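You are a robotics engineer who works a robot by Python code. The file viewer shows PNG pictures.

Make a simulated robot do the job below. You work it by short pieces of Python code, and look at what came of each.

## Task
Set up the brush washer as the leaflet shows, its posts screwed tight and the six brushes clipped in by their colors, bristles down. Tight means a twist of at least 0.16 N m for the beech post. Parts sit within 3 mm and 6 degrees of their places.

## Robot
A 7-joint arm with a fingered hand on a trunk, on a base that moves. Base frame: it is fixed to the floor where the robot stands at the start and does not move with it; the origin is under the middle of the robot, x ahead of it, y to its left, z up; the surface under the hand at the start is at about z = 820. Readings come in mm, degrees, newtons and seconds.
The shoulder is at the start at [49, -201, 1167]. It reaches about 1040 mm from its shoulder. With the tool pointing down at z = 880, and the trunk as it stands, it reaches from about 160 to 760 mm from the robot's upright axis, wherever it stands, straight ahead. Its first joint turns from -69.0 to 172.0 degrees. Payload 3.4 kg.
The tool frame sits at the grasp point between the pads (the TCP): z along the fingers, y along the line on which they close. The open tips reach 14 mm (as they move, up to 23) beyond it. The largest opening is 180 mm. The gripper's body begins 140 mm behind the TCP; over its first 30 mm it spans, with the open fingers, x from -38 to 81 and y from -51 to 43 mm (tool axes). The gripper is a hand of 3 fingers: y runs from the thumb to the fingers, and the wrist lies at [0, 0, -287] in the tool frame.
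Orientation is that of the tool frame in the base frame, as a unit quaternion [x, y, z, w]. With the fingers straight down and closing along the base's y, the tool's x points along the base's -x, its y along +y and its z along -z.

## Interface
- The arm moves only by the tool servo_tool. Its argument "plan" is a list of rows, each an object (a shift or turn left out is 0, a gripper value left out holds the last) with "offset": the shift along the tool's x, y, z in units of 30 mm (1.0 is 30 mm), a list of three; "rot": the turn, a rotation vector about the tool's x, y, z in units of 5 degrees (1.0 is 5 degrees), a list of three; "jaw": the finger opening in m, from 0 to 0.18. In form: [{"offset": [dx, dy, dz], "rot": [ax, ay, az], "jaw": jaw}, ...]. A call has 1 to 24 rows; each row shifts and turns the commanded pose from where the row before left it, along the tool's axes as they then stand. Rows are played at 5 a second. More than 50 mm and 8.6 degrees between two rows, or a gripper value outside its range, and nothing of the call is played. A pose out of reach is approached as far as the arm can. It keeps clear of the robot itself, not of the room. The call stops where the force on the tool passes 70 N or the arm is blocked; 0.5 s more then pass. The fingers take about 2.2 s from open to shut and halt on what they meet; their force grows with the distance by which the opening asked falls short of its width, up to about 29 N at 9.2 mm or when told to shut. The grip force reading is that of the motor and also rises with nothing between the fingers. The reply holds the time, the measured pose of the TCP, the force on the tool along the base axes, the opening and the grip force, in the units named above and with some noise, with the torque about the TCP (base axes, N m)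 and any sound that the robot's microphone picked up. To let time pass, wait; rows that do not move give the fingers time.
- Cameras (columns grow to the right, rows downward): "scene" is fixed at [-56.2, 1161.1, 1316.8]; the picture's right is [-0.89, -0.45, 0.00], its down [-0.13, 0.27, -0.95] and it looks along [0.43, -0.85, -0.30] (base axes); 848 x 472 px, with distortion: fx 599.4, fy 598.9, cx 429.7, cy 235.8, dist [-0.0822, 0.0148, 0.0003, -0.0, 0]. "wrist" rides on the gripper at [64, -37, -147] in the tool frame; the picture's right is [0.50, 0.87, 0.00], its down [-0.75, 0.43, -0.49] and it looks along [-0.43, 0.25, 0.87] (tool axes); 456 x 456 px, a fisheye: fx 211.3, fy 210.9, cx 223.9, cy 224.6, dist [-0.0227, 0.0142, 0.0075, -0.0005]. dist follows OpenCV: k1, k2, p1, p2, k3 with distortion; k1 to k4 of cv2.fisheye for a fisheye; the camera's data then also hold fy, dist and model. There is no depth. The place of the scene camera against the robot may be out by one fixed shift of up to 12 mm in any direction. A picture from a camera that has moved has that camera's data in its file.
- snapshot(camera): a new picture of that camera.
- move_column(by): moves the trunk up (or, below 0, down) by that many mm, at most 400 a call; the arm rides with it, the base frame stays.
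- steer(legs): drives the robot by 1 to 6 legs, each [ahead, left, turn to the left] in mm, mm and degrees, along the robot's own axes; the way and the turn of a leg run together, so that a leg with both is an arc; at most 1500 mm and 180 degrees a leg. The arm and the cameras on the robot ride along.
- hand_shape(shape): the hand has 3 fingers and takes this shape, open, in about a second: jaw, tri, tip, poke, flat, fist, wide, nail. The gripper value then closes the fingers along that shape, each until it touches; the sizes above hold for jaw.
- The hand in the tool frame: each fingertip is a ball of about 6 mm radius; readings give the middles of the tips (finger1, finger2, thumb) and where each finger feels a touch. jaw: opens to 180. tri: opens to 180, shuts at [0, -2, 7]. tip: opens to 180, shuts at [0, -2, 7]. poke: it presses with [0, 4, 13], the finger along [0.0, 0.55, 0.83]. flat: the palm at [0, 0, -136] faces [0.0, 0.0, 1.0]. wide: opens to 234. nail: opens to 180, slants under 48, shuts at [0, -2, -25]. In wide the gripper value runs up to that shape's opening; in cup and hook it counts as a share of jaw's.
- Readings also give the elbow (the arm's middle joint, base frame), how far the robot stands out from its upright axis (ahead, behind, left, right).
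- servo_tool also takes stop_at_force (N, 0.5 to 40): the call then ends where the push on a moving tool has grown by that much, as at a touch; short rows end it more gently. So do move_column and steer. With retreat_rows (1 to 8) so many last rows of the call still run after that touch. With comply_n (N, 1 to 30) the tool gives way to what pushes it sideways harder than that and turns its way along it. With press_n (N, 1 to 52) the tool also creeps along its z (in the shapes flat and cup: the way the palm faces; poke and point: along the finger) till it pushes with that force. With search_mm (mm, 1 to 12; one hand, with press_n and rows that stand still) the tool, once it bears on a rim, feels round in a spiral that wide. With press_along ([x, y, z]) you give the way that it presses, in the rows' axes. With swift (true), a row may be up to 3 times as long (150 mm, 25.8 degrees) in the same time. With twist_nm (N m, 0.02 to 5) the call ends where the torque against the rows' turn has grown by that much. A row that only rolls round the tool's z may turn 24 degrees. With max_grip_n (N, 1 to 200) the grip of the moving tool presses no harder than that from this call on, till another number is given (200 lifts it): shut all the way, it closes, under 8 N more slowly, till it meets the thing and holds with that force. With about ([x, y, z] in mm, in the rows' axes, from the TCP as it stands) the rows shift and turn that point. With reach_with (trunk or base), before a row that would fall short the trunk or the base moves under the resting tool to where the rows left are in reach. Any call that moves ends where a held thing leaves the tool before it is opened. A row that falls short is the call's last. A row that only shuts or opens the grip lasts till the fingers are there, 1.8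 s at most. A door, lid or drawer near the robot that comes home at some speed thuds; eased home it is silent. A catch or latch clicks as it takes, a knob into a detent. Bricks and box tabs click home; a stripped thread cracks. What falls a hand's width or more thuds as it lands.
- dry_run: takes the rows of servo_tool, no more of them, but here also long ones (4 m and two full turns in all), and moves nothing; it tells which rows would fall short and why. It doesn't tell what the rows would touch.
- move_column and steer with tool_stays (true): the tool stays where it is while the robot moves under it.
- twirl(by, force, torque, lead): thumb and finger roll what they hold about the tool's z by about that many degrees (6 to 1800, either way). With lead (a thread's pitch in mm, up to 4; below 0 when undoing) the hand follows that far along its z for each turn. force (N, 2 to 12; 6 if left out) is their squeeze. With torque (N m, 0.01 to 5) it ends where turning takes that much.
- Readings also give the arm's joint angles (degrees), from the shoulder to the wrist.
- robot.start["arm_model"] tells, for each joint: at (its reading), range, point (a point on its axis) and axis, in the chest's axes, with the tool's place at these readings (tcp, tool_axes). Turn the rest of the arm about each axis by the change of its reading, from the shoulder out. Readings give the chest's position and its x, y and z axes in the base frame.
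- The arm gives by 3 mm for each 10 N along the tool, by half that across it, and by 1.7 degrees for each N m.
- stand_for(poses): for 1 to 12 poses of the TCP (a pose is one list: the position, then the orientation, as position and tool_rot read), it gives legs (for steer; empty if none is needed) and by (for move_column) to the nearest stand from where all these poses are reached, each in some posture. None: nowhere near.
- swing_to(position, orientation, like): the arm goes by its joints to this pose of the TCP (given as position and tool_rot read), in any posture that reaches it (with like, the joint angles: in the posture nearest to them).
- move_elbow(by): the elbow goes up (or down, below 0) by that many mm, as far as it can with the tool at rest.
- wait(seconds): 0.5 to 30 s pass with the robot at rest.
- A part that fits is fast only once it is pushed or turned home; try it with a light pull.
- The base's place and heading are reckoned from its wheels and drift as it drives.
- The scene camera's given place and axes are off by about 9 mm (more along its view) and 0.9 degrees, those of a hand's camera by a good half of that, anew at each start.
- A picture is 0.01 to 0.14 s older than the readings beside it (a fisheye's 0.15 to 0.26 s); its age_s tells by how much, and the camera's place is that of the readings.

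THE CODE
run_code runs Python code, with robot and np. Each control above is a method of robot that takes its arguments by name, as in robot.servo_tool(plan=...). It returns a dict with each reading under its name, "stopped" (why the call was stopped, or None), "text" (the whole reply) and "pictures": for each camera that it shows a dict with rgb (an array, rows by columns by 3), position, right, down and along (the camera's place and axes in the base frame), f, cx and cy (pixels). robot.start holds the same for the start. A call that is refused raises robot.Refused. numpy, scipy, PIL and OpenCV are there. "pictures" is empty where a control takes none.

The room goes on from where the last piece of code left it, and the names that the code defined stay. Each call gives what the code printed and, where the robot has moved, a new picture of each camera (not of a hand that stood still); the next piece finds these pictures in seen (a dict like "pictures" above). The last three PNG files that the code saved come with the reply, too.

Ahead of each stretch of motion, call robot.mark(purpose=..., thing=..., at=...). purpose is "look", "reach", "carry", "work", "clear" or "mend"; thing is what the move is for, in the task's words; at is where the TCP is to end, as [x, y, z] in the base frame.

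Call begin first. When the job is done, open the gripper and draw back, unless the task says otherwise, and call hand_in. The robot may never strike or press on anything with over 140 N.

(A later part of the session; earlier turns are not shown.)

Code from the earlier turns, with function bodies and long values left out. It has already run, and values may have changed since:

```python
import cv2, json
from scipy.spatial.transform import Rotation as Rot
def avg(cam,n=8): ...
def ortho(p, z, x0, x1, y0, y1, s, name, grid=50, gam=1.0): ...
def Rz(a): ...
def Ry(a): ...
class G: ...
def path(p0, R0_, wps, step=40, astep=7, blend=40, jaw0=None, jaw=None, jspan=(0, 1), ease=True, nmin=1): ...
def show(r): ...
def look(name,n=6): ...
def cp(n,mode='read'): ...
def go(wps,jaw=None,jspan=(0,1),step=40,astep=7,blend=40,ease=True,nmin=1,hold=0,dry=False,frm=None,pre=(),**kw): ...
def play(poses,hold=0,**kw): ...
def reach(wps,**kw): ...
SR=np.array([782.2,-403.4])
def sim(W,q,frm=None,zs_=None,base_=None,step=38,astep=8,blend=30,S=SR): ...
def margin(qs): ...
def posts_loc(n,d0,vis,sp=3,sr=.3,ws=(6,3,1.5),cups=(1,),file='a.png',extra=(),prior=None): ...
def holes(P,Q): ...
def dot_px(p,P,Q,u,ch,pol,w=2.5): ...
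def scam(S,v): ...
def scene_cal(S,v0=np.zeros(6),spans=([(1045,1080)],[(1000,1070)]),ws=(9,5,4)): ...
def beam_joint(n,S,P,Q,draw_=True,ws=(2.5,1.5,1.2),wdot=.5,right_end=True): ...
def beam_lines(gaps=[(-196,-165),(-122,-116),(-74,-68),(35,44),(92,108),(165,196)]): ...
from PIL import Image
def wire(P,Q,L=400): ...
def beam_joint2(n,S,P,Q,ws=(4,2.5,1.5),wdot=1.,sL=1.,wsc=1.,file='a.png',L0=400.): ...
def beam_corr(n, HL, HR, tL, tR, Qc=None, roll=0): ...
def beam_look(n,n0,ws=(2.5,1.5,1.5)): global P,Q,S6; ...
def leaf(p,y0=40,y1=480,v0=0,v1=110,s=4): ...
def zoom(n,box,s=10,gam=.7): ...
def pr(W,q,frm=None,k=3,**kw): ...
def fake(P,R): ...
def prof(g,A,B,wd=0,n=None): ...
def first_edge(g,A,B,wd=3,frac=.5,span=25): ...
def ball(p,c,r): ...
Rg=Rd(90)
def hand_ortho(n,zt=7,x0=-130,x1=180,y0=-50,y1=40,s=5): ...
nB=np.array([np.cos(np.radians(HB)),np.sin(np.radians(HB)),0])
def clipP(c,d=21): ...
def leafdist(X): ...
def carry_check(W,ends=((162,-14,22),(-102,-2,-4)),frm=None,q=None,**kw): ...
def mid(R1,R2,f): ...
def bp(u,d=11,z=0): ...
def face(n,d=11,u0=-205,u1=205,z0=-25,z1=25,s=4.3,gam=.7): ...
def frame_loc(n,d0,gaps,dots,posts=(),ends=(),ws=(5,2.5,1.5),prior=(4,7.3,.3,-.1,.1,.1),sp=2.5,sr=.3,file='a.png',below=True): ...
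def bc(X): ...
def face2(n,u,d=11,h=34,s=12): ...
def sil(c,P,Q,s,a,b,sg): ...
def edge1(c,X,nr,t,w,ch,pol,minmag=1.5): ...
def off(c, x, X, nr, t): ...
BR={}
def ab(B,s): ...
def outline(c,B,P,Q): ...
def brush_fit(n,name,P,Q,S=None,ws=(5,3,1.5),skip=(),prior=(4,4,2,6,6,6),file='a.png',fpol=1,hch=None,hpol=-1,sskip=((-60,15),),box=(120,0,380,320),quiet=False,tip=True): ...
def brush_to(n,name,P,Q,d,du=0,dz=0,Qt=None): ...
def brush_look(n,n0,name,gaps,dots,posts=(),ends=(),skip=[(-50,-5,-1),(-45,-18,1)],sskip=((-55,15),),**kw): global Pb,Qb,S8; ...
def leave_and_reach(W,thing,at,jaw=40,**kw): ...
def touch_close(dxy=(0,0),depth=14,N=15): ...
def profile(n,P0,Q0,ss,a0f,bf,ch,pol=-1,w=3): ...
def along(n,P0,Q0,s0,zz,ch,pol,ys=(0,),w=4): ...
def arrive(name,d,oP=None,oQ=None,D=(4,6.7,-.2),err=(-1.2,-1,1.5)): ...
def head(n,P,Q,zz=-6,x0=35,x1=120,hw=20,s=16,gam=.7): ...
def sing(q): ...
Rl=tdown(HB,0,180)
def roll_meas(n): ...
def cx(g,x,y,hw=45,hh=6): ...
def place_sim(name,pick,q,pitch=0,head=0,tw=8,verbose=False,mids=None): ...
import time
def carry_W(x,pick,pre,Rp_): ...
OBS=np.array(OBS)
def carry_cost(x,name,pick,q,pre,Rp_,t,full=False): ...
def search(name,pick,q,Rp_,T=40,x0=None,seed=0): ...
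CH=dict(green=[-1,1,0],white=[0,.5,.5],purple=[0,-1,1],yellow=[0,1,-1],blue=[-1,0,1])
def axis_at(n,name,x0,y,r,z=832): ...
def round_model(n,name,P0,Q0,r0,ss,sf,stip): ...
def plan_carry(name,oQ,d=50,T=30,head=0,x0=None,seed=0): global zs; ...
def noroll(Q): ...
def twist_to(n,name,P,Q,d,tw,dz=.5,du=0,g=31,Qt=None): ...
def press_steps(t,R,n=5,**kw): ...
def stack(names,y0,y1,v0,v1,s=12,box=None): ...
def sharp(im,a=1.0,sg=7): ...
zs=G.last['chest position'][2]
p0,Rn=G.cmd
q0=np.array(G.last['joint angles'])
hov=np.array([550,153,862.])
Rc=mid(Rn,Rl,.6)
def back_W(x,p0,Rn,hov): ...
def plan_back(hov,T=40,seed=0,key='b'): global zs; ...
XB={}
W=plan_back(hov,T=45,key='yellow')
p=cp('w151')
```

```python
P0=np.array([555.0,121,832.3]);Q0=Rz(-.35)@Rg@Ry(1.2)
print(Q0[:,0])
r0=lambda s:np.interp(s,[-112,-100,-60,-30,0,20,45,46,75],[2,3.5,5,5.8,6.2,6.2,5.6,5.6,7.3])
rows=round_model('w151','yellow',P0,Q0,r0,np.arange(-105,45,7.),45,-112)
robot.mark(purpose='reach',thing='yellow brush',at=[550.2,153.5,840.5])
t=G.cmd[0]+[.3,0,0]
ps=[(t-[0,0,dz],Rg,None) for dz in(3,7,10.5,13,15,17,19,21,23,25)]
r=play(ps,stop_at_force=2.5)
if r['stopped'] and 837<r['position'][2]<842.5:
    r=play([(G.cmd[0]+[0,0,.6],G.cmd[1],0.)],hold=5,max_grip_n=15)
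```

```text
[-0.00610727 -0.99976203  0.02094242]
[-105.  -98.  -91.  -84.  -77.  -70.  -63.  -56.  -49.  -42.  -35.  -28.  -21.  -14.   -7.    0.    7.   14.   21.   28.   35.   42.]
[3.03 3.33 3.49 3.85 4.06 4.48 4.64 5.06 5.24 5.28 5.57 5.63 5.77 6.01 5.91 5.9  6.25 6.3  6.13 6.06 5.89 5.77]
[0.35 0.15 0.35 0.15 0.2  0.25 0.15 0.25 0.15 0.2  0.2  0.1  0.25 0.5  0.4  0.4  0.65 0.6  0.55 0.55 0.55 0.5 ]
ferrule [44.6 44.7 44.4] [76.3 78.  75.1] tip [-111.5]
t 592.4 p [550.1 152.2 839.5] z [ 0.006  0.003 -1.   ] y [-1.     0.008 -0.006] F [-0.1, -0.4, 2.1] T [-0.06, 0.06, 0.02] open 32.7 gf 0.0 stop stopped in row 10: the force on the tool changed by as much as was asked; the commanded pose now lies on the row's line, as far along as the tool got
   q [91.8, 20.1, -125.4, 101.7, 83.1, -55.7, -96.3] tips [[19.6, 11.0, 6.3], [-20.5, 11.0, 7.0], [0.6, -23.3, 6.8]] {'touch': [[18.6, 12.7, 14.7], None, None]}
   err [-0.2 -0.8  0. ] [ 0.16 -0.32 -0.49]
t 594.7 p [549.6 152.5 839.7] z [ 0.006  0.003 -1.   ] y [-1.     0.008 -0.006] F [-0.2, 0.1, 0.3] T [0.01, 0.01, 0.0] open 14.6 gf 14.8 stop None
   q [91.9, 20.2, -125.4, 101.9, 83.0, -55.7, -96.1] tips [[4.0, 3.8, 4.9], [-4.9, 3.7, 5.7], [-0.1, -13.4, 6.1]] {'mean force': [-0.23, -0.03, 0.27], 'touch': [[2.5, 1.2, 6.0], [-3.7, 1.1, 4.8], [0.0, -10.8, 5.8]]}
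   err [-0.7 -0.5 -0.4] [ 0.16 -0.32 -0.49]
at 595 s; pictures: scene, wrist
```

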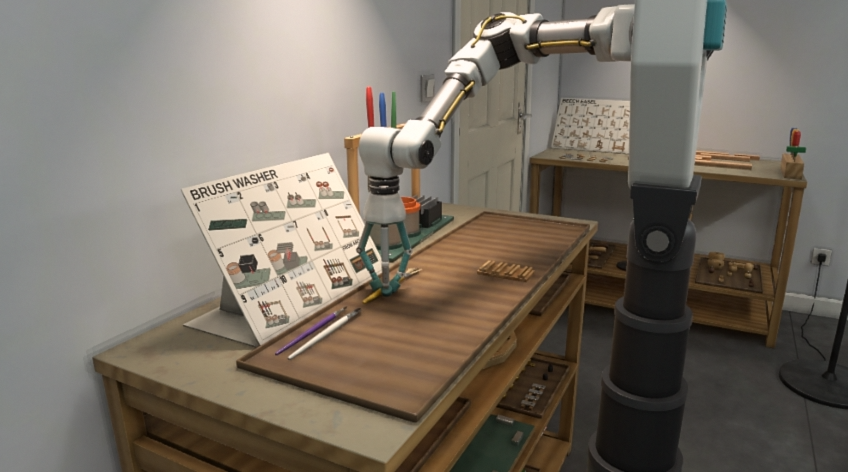

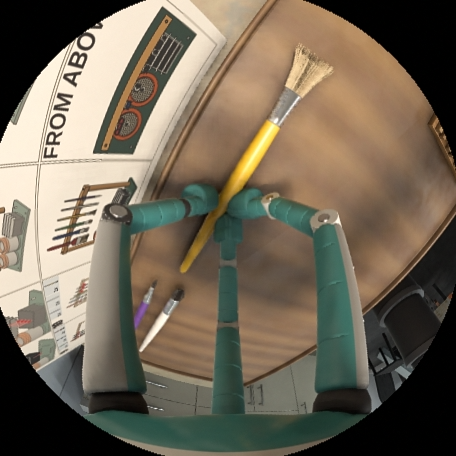

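```python
robot.mark(purpose='carry',thing='yellow brush',at=[718,-272,1130])
r=go([(G.cmd[0]+[0,0,28],Rg)],step=10,hold=2)
BR['yellow']=dict(L=226,s=[-112.5,-110,-105,-98,-84,-70,-56,-42,-28,-14,0,14,28,42,44.6,74.5],a=[1.2,2.4,3.05,3.35,3.9,4.5,5.0,5.35,5.7,5.95,6.1,6.3,6.1,5.75,5.7,7.6],b=[1.2,2.4,3.05,3.35,3.9,4.5,5.0,5.35,5.7,5.95,6.1,6.3,6.1,5.75,5.7,2.5],fer=(44.6,74.5),ch=CH['yellow'],use=[-102,-96,-90,-84,-78,-72,-66,-60,-52,-18,-12,-6,0,6,16,22,28,34,40],usef=[],rbot=BR['green']['rbot'])
look('w152',10);G.D['w152']=np.zeros(6);S8=avg('scene',12);p=cp('w152')
Pb,Qb=brush_fit('w152','yellow',p['P']+p['R']@[32,-4.8,6.5],p['R']@Ry(1.2),S8,skip=[(-50,-5,-1),(-50,-18,1)],sskip=((-75,25),))
Image.fromarray(np.r_[hand_ortho('w152',zt=6,x0=-100,x1=160,y0=-35,y1=25,s=6)]).save('b.png')
```

```text
t 596.4 p [550.3 153.3 868.1] z [ 0.003 -0.008 -1.   ] y [-1.     0.008 -0.003] F [-0.6, -0.1, 0.1] T [0.03, 0.03, 0.04] open 14.3 gf 14.5 stop None
   q [94.3, 20.9, -123.8, 103.7, 85.4, -58.3, -96.6] tips [[4.1, 2.1, 5.3], [-4.6, 2.4, 5.2], [-0.5, -16.6, 6.7]] {'mean force': [0.21, 0.17, 0.3], 'touch': [[3.7, -1.1, 6.0], [-3.6, -0.9, 5.6], [0.4, -12.2, 7.5]]}
   err [0.  0.3 0. ] [-0.49 -0.16 -0.49]
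w152 [550.7 152.1 868. ]
w152 yellow in hand [31.5 -6.8  8.5] [-0.6 -1.5 -0.8] | du,d,dz [ 402.7  186.5 -239.2] roll,pitch,tilt [-67.3  70.5 -65.6] bias [ 0.12 -0.    0.02 -0.2   0.  ] n 60 med 0.11
at 596 s; pictures: scene, wrist, a.png, b.png
```

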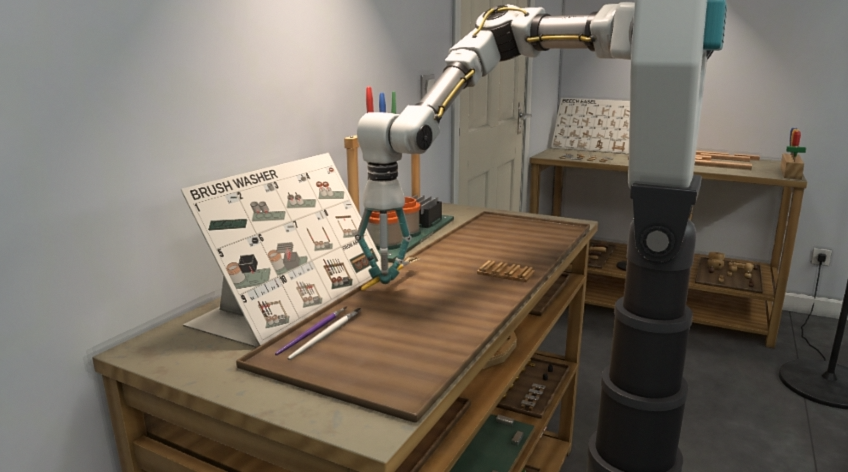

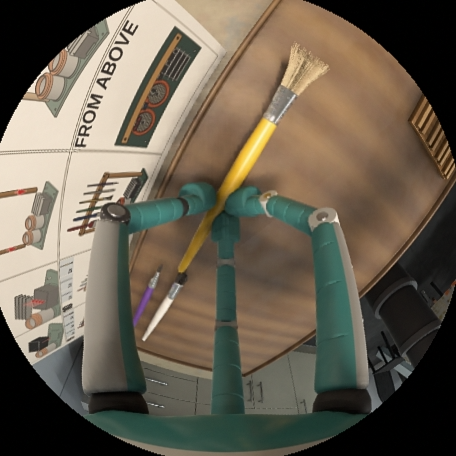

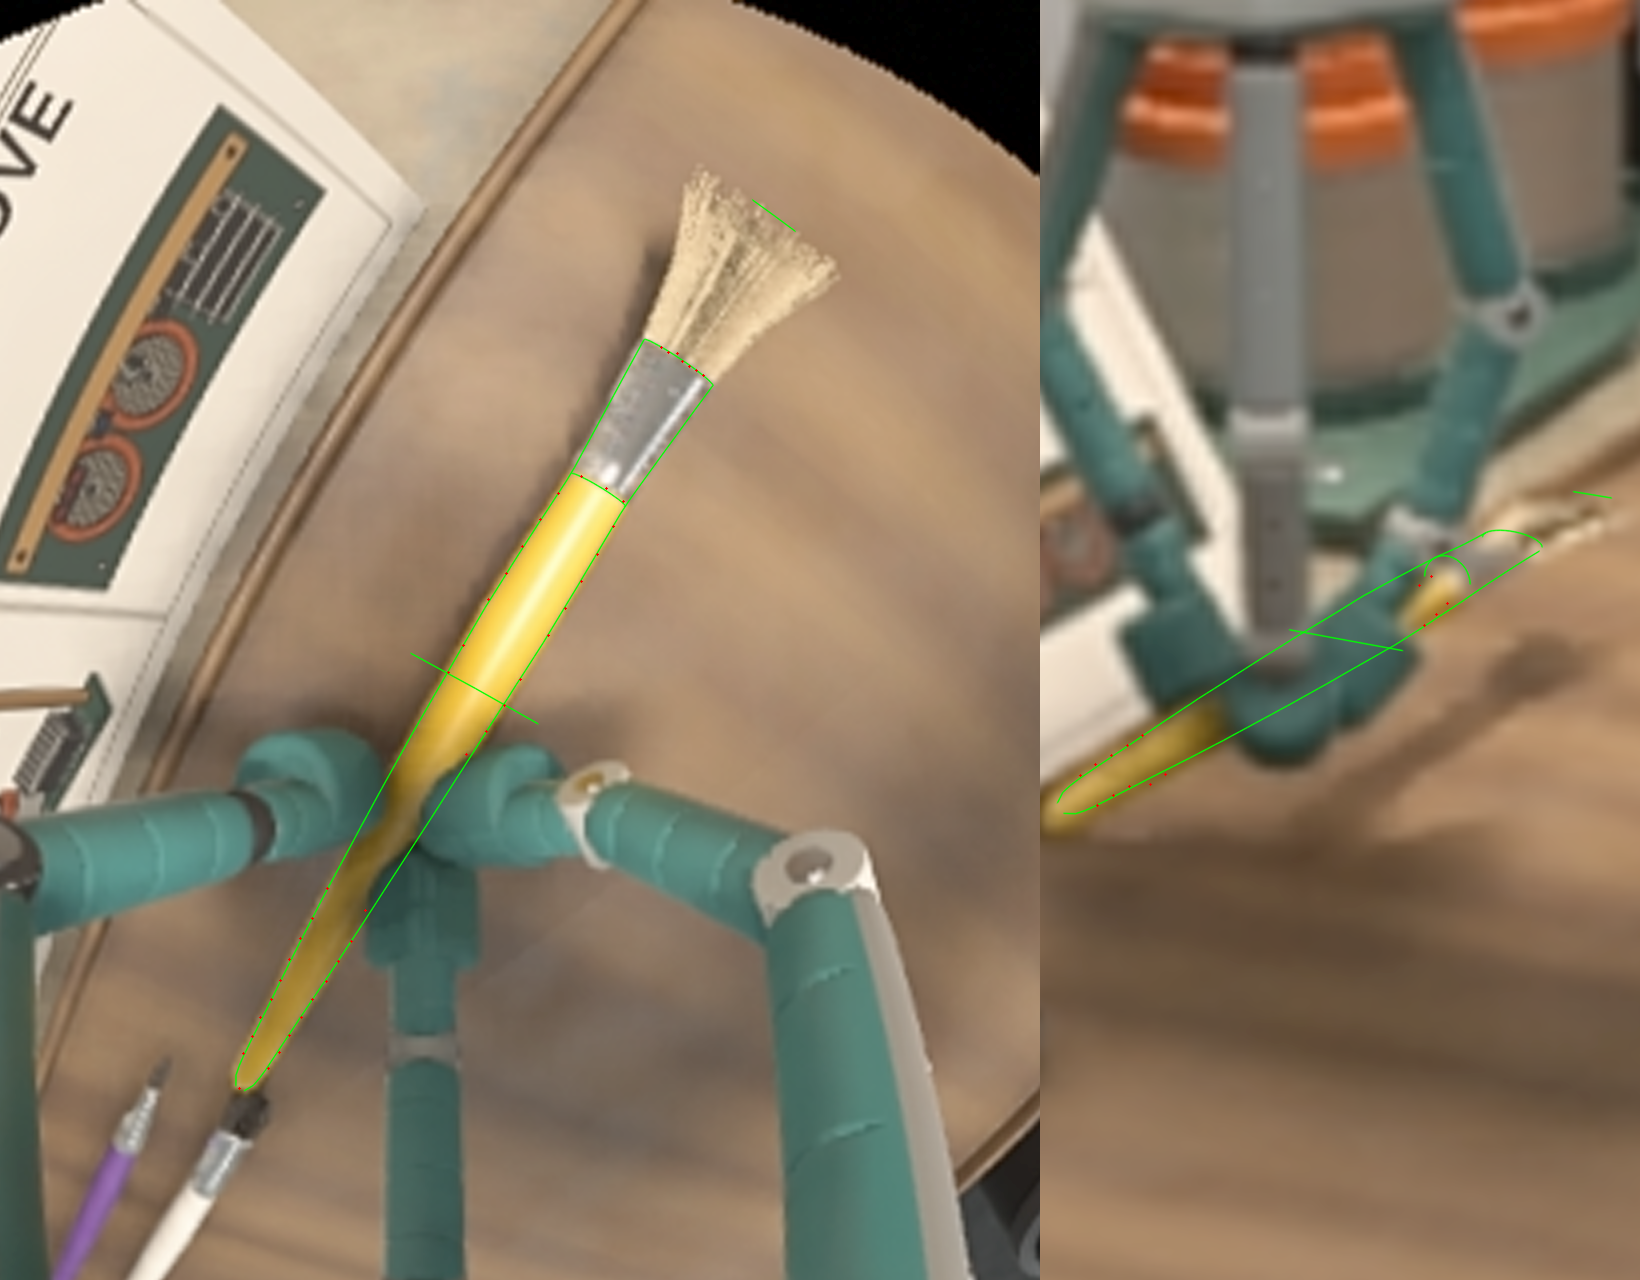

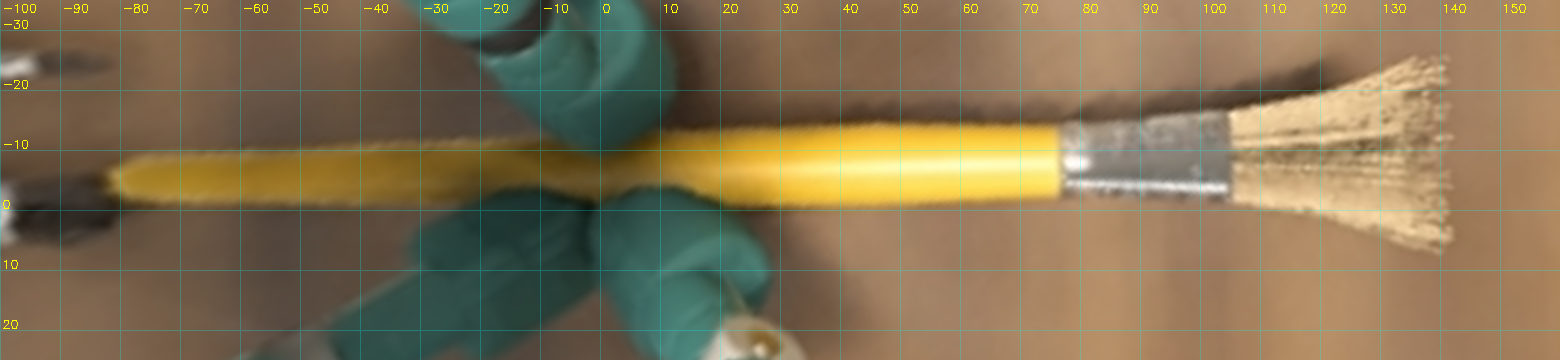

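```python
r=robot.wait(seconds=1.5);show(r)
look('w153',10);G.D['w153']=np.zeros(6);S8=avg('scene',12);p=cp('w153')
Pb,Qb=brush_fit('w153','yellow',p['P']+p['R']@G.oP,p['R']@G.oQ,S8,skip=[(-50,-5,-1),(-50,-18,1)],sskip=((-75,25),),file=None)
a=G.pics['w152']['rgb'].astype(float);b=G.pics['w153']['rgb'].astype(float)
d=np.clip(128+4*(b-a),0,255).astype(np.uint8)[20:320,130:380]
Image.fromarray(cv2.resize(d,None,fx=3,fy=3)).save('a.png')
W=plan_carry('yellow',G.oQ,d=50,T=50)
```

```text
t 597.9 p [550.3 153.3 868. ] z [ 0.003 -0.008 -1.   ] y [-1.     0.008 -0.003] F [-0.3, 0.3, -0.1] T [0.03, -0.01, 0.0] open 14.0 gf 15.0 stop None
   q [94.3, 20.9, -123.8, 103.7, 85.4, -58.3, -96.6] tips [[4.2, 3.7, 4.5], [-3.3, 3.7, 5.5], [-0.6, -14.3, 5.9]] {'mean force': [0.01, -0.04, -0.11], 'touch': [[1.8, 2.2, 3.9], [-1.9, 2.2, 5.2], [-0.5, -11.9, 6.0]]}
w153 [550.8 152.1 867.9]
w153 yellow in hand [31.4 -5.2  8.6] [-1.  -1.7 -0.8] | du,d,dz [ 402.9  188.1 -239.3] roll,pitch,tilt [-67.7  70.7 -65.2] bias [ 0.11 -0.    0.03 -0.51  0.  ] n 59 med 0.08
cost 39.3 end [  71.   77. -101.   88.  -76.  -29.   76.] twist [  69.   74. -101.   84.  -81.  -38.   81.]
[558. 151. 883.] [561.   8. 868.] [564. 232. 880.] leaf [80, 76, 73] [  95.   23. -124.  106.   83.  -56.  -94.]
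[572. 149. 911.] [569.   6. 889.] [582. 229. 912.] leaf [83, 81, 74] [  98.   27. -124.  111.   76.  -55.  -87.]
[585. 144. 937.] [576.   3. 909.] [600. 223. 943.] leaf [85, 86, 75] [ 100.   30. -124.  115.   68.  -54.  -79.]
[594. 129. 956.] [578.  -9. 919.] [614. 207. 967.] leaf [86, 95, 75] [ 100.   35. -124.  118.   61.  -53.  -73.]
[602. 108. 969.] [577. -26. 923.] [627. 182. 986.] leaf [87, 107, 74] [  99.   40. -124.  121.   54.  -52.  -67.]
[609.  86. 982.] [577. -43. 926.] [ 639.  158. 1005.] leaf [87, 119, 74] [  98.   45. -124.  124.   47.  -52.  -61.]
[616.  65. 995.] [578. -58. 930.] [ 650.  132. 1024.] leaf [88, 131, 74] [  97.   50. -123.  126.   40.  -52.  -55.]
[ 623.   43. 1008.] [580. -72. 933.] [ 660.  106. 1043.] leaf [88, 142, 75] [  95.   55. -122.  127.   33.  -51.  -50.]
[ 631.   22. 1021.] [583. -85. 937.] [ 670.   79. 1062.] leaf [91, 152, 76] [  93.   59. -120.  128.   26.  -51.  -45.]
[ 637.   -1. 1034.] [587. -98. 940.] [ 678.   50. 1081.] leaf [99, 162, 79] [  90.   62. -119.  128.   20.  -50.  -39.]
[ 641.  -28. 1045.] [ 591. -116.  942.] [ 681.   17. 1098.] leaf [115, 176, 88] [  87.   67. -117.  128.   12.  -48.  -33.]
[ 642.  -59. 1055.] [ 595. -136.  943.] [ 681.  -20. 1114.] leaf [139, 193, 111] [  84.   72. -115.  127.    3.  -44.  -25.]
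[ 643.  -90. 1066.] [ 600. -156.  945.] [ 680.  -58. 1130.] leaf [165, 210, 142] [  80.   76. -113.  125.   -7.  -41.  -16.]
[ 645. -121. 1076.] [ 607. -176.  949.] [ 679.  -95. 1145.] leaf [192, 228, 175] [  76.   79. -111.  123.  -17.  -38.   -5.]
[ 646. -151. 1087.] [ 615. -196.  953.] [ 676. -133. 1159.] leaf [220, 245, 211] [  73.   82. -108.  120.  -27.  -37.    8.]
[ 648. -182. 1097.] [ 624. -215.  959.] [ 673. -170. 1173.] leaf [250, 263, 249] [  71.   84. -107.  117.  -37.  -37.   21.]
[ 649. -213. 1108.] [ 634. -235.  966.] [ 669. -208. 1186.] leaf [279, 281, 287] [  69.   85. -106.  114.  -44.  -38.   33.]
[ 655. -241. 1117.] [ 649. -254.  974.] [ 670. -242. 1197.] leaf [305, 298, 320] [  69.   85. -105.  110.  -51.  -40.   44.]
[ 677. -259. 1125.] [ 679. -267.  981.] [ 689. -262. 1205.] leaf [316, 308, 336] [  69.   84. -104.  103.  -60.  -36.   56.]
[ 701. -268. 1130.] [ 707. -273.  986.] [ 710. -272. 1210.] leaf [319, 313, 342] [  70.   82. -102.   96.  -70.  -32.   68.]
[ 712. -272. 1132.] [ 720. -276.  988.] [ 720. -276. 1212.] leaf [321, 316, 345] [  71.   81. -101.   92.  -76.  -30.   75.]
err 0.29 [70. 44. 23. 16. 79. 57. 75.]
True
at 598 s; pictures: scene, wrist, a.png
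```

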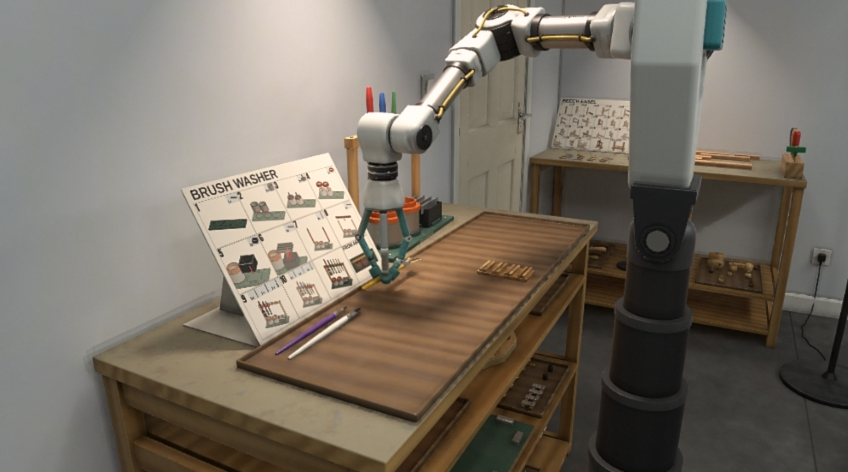

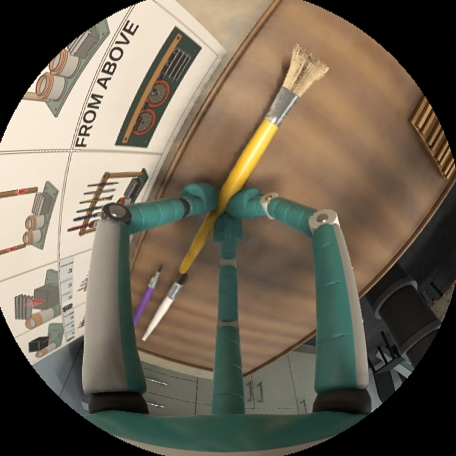

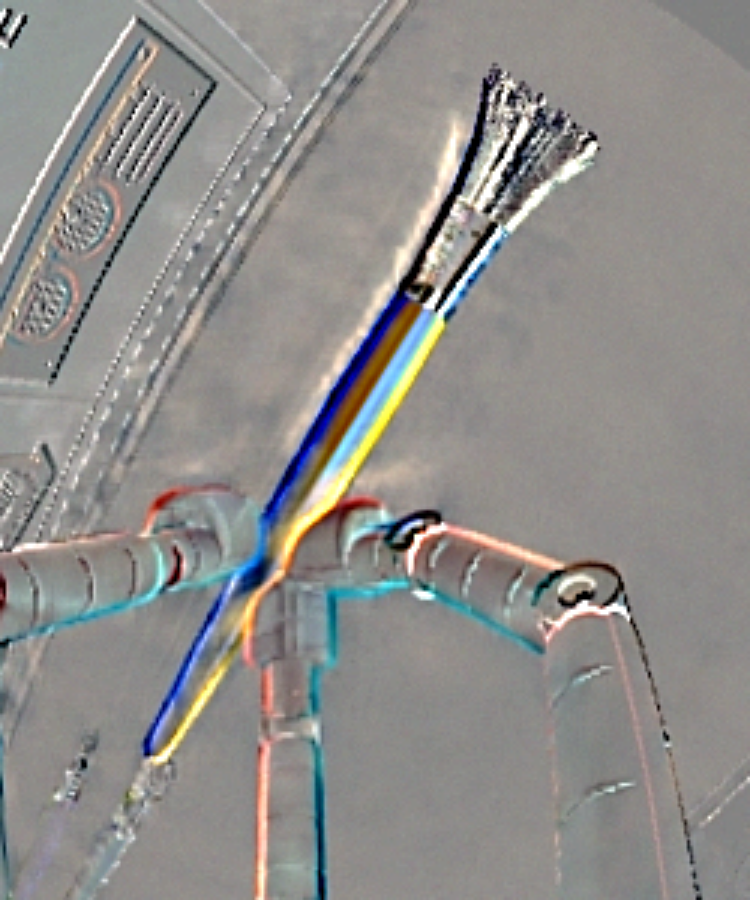

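```python
r=go(W,step=36,astep=7,hold=3)
YELLOW=dict(gaps=[(-180,-170),(-124,-118),(-80,-70),(-24,-16),(30,38),(95,104)],dots=['white','purple'],posts=[(SR,[(1010,1075)])],ends=(-1,),skip=[(-50,-5,-1),(-50,-18,1)])
G.D['w153b']=np.array([4,6,0,0,.1,.1,0,0])[:len(G.D['w149'])]
look('w154',10);S8=avg('scene',12)
frame_loc('w154',G.D['w149'],YELLOW['gaps'],YELLOW['dots'],posts=YELLOW['posts'],ends=YELLOW['ends'],file='b.png');p=cp('w154')
Pb,Qb=brush_fit('w154','yellow',p['P']+p['R']@G.oP,p['R']@G.oQ,S8,skip=YELLOW['skip'],sskip=((-55,15),))
```

```text
t 603.6 p [ 708.  -273.2 1136.6] z [ 0.998  0.052 -0.03 ] y [-0.052  0.999  0.008] F [0.5, 0.4, -0.2] T [0.0, 0.0, -0.03] open 12.7 gf 14.8 stop None
   q [64.5, 81.5, -95.2, 94.3, -73.4, -30.8, 70.0] tips [[4.1, 5.4, 4.9], [-3.3, 3.7, 5.5], [-0.1, -11.7, 6.4]] {'mean force': [-0.12, 0.12, -0.1], 'touch': [None, None, [0.9, -9.5, 7.0]]}
   err [-4.4 -1.   4.8] [-0.33 -0.02 -0.55]
w154 [ 709.8 -271.4 1136. ]
w154 D [ 4.17  4.78 -1.54 -0.23  0.24  0.13 -0.21  0.13] 26 12 2 med 0.15 dots [-0.03  0.05 -0.3   0.26]
w154 yellow in hand [31.4 -3.7 10.7] [-1.7 -0.9 -0.7] | du,d,dz [-0.2 49.6  4.2] roll,pitch,tilt [-0.7  1.  -0.4] bias [-0.08 -0.   -0.55  0.6   0.  ] n 70 med 0.19
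at 604 s; pictures: scene, wrist, b.png, a.png
```

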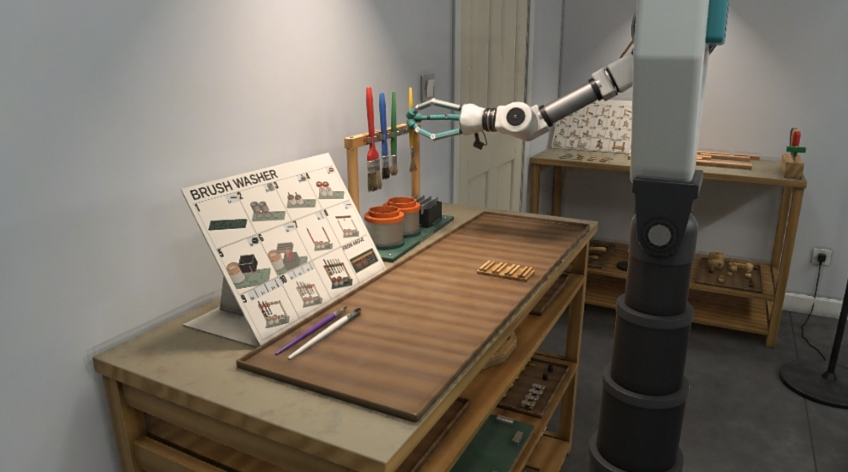

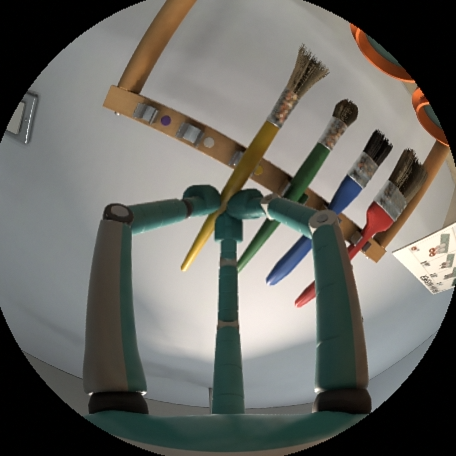

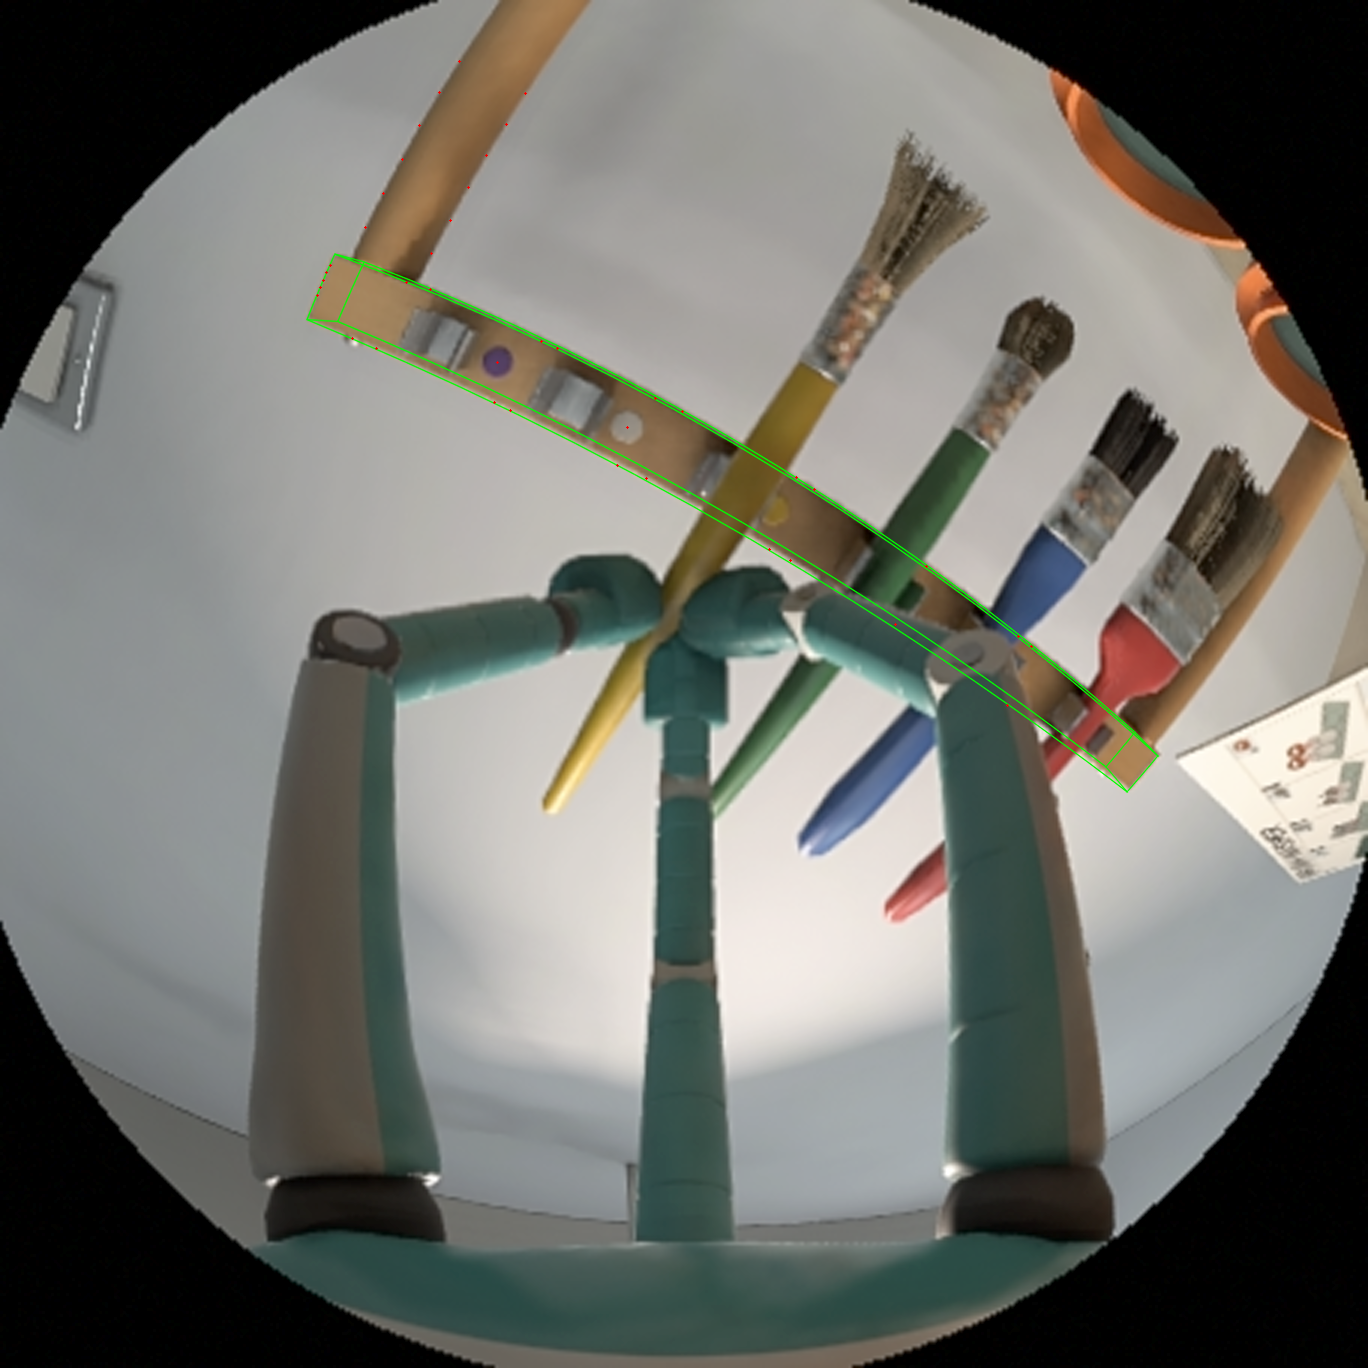

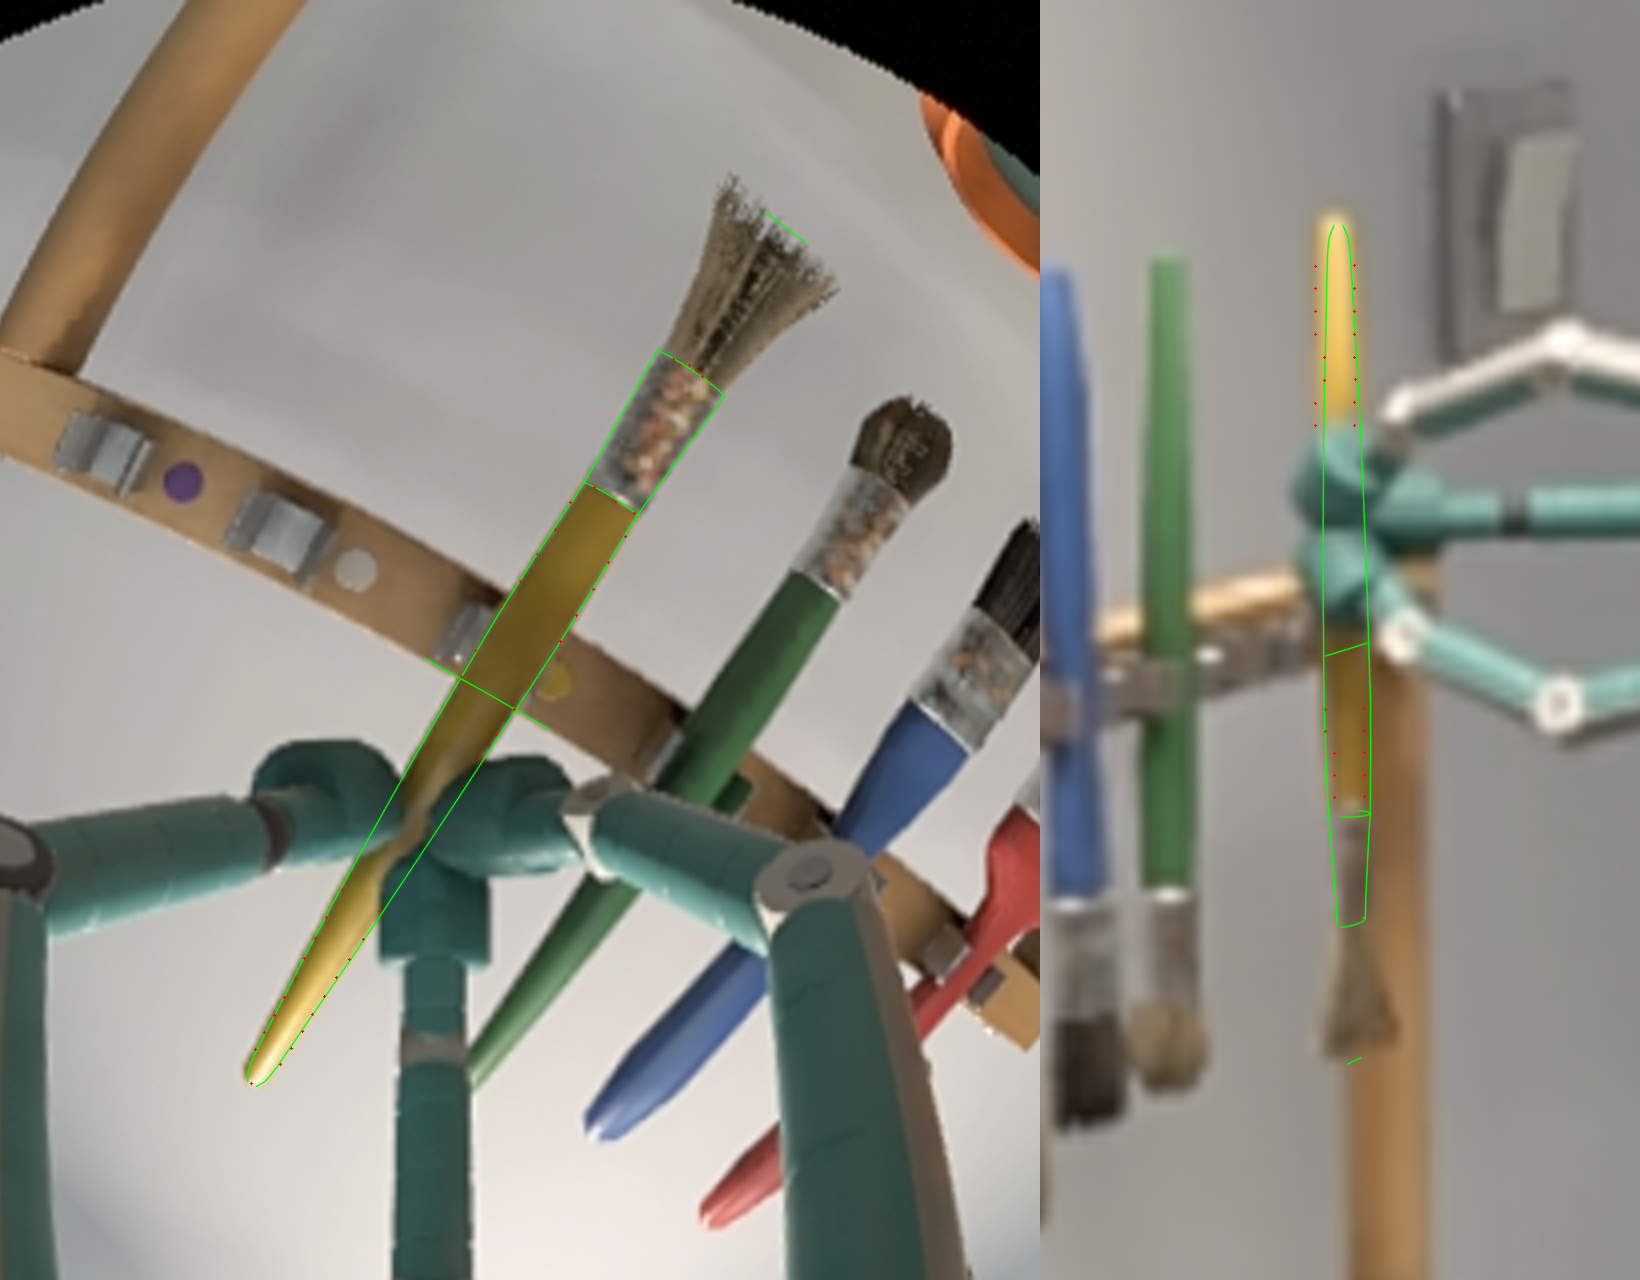

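```python
t,R=twist_to('w154','yellow',Pb,Qb,31,3.0,dz=.3,du=0)
print(t,G.cmd[0])
robot.mark(purpose='carry',thing='yellow brush',at=[float(x) for x in t+nB*9])
r=play(path(*G.cmd,[(t,R)],step=100,astep=100,ease=False,nmin=4),hold=0,stop_at_force=3)
brush_look('w155','w154','yellow',**YELLOW)
```

```text
[ 730.4083803  -270.83082092 1127.20353171] [ 712.4150912  -272.20801092 1131.82870375]
t 604.9 p [ 725.6 -272.6 1130.5] z [0.998 0.042 0.037] y [-0.043  0.999  0.016] F [-0.2, 0.3, -0.2] T [-0.01, -0.01, 0.01] open 12.7 gf 14.9 stop None
   q [62.9, 77.7, -95.1, 89.8, -76.2, -35.8, 73.5] tips [[4.1, 5.4, 4.9], [-3.3, 3.7, 5.5], [-0.1, -11.7, 6.4]] {'touch': [None, None, [0.0, -8.9, 7.2]]}
   err [-4.8 -1.8  3.3] [-0.36  0.19 -0.44]
w155 [ 724.3 -271.2 1129.7]
w155 D [ 1.19  7.14  0.38 -0.1   0.36  0.05  0.06  0.09] 22 12 2 med 0.19 dots [ 0.5   0.02 -0.01  0.1 ]
w155 yellow in hand [31.1 -3.9  9.4] [-0.8 -0.  -0.7] | du,d,dz [ 1.6 35.6  0.9] roll,pitch,tilt [ 0.8 -1.9  0.1] bias [-0.03 -0.    0.33  1.97  0.  ] n 70 med 0.14
at 605 s; pictures: scene, wrist, a.png
```

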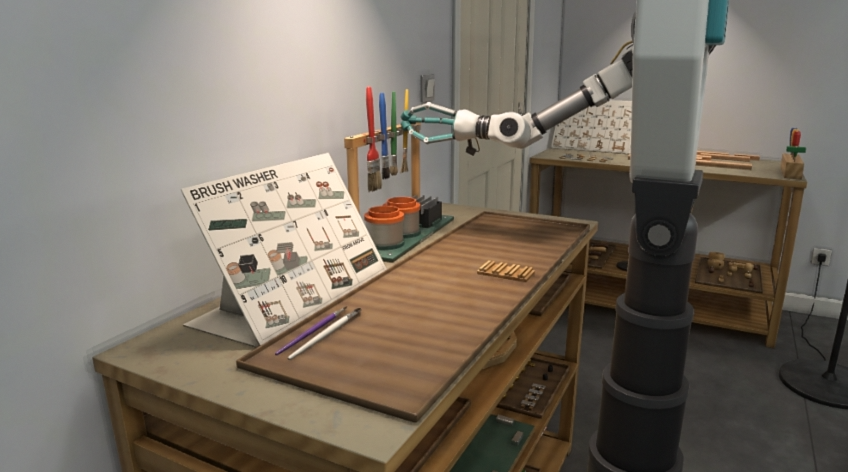

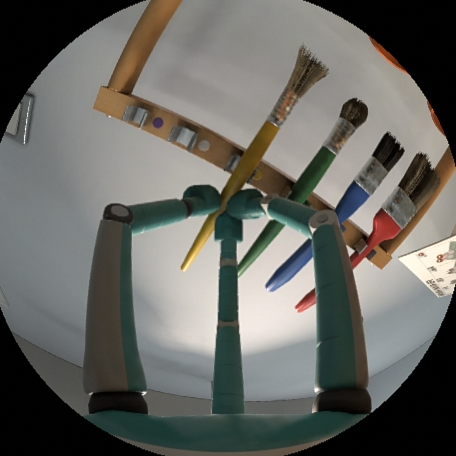

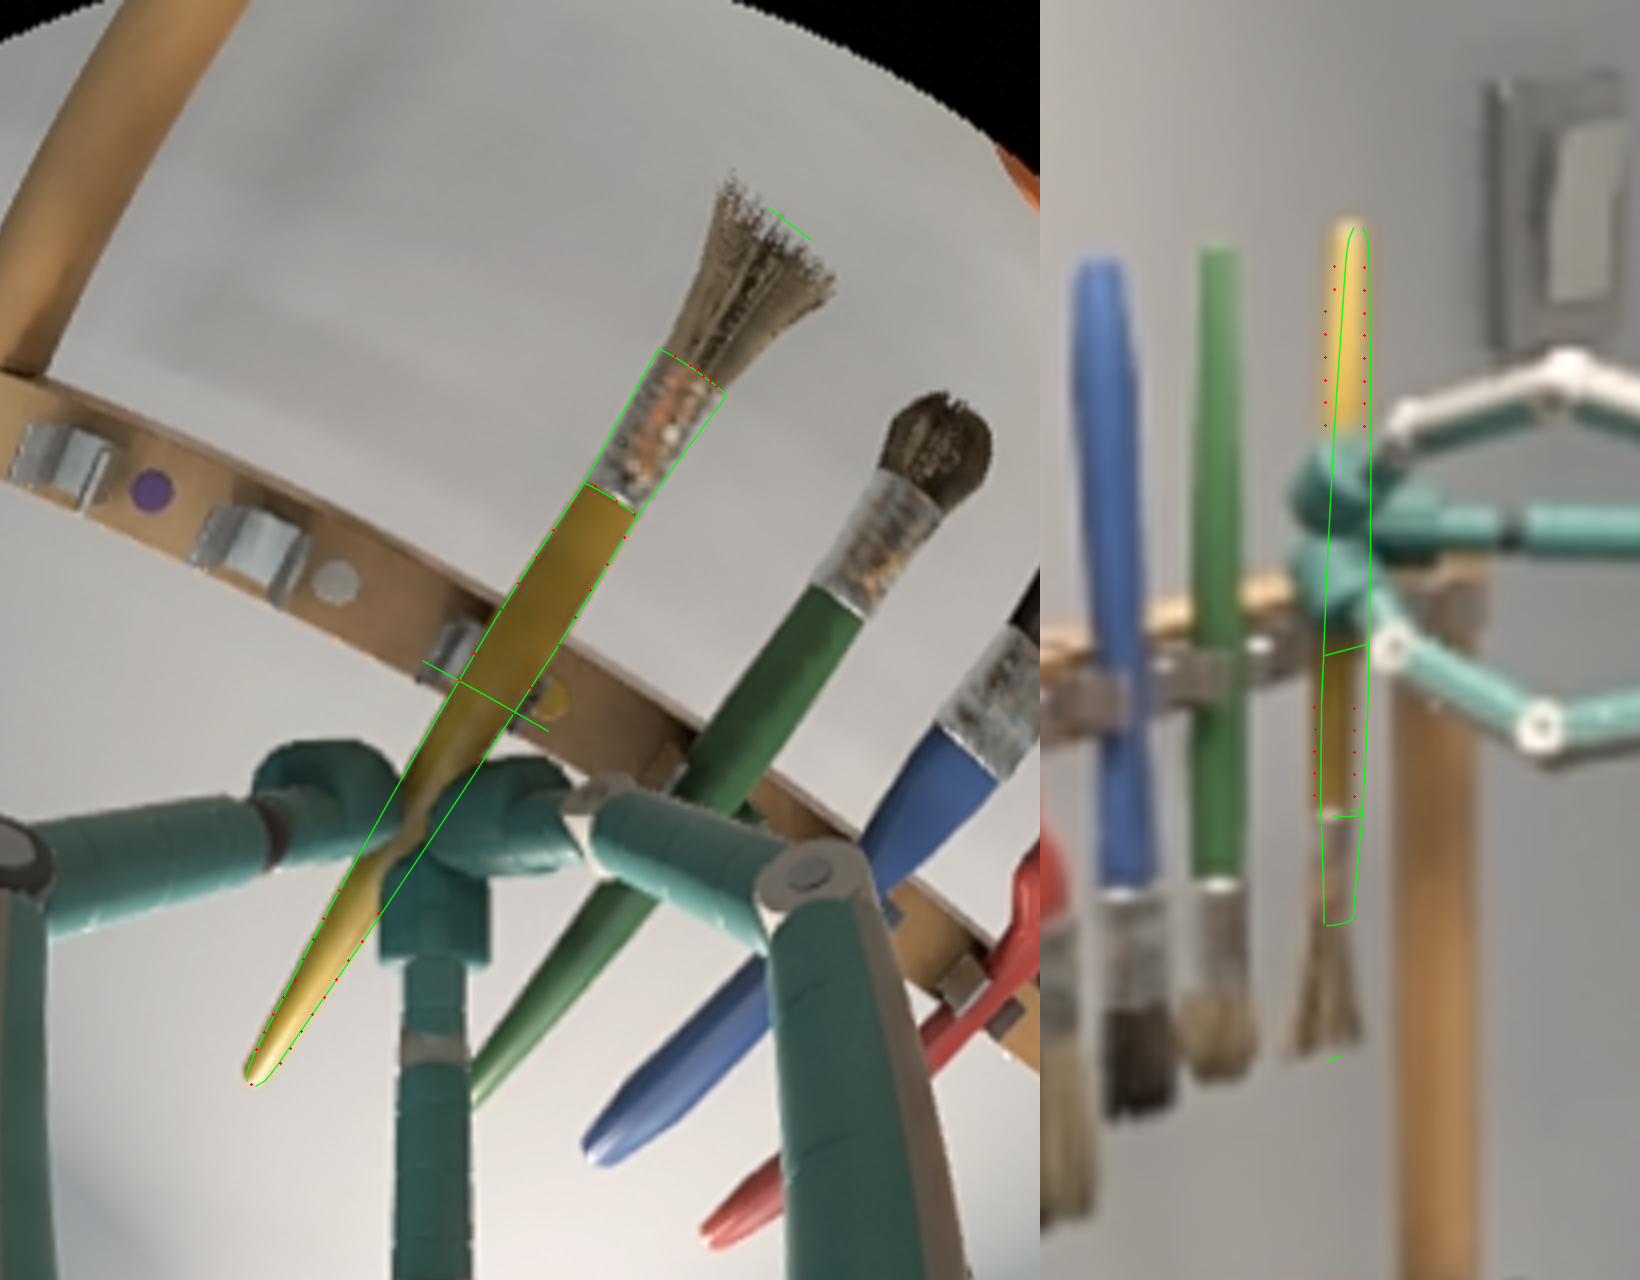

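```python
r=robot.wait(seconds=.5);show(r)
brush_look('w156','w154','yellow',**YELLOW,file=None)
def inhand(n):
    p=cp(n);oP,oQ=G.oP.copy(),G.oQ.copy()
    P,Q=brush_fit(n,'yellow',p['P']+p['R']@oP,p['R']@oQ,None,skip=YELLOW['skip'],file=None);G.oP,G.oQ=oP,oQ;return P,Q
P2,Q2=inhand('w153')
ims=[head('w151',P0,Q0,zz=-1,x0=40,x1=120,hw=20,s=14),head('w153',P2,Q2,zz=-1,x0=40,x1=120,hw=20,s=14),head('w156',Pb,Qb,zz=-1,x0=40,x1=120,hw=20,s=14)]
Image.fromarray(np.concatenate(ims,0)).save('a.png')
```

```text
t 605.4 p [ 725.6 -272.5 1130.6] z [0.998 0.042 0.039] y [-0.043  0.999  0.016] F [0.6, -0.7, 0.3] T [0.01, 0.05, -0.01] open 12.7 gf 15.2 stop None
   q [62.9, 77.7, -95.1, 89.8, -76.2, -35.8, 73.4] tips [[4.1, 5.4, 4.9], [-3.3, 3.7, 5.5], [-0.1, -11.7, 6.4]] {'mean force': [-0.3, -0.06, -0.35], 'touch': [None, None, [-0.5, -9.2, 7.4]]}
w156 [ 724.4 -271.1 1129.8]
w156 D [ 3.42  6.56  0.6  -0.07  0.18  0.13  0.09  0.07] 23 12 2 med 0.1 dots [ 0.46 -0.01 -0.05  0.06]
w156 yellow in hand [30.9 -4.1  8.7] [-0.2  0.4 -0.9] | du,d,dz [ 0.8 33.9  1.4] roll,pitch,tilt [ 1.4 -1.6 -0. ] bias [-0.04 -0.    0.55  0.55  0.  ] n 71 med 0.17
w153 yellow in hand [31.7 -5.1  9.2] [-0.7 -2.2 -0.7] | du,d,dz [ 402.7  188.2 -240. ] roll,pitch,tilt [-67.7  70.2 -64.9] bias [0.14 0.   0.   0.   0.  ] n 45 med 0.06
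at 605 s; pictures: scene, wrist, a.png
```

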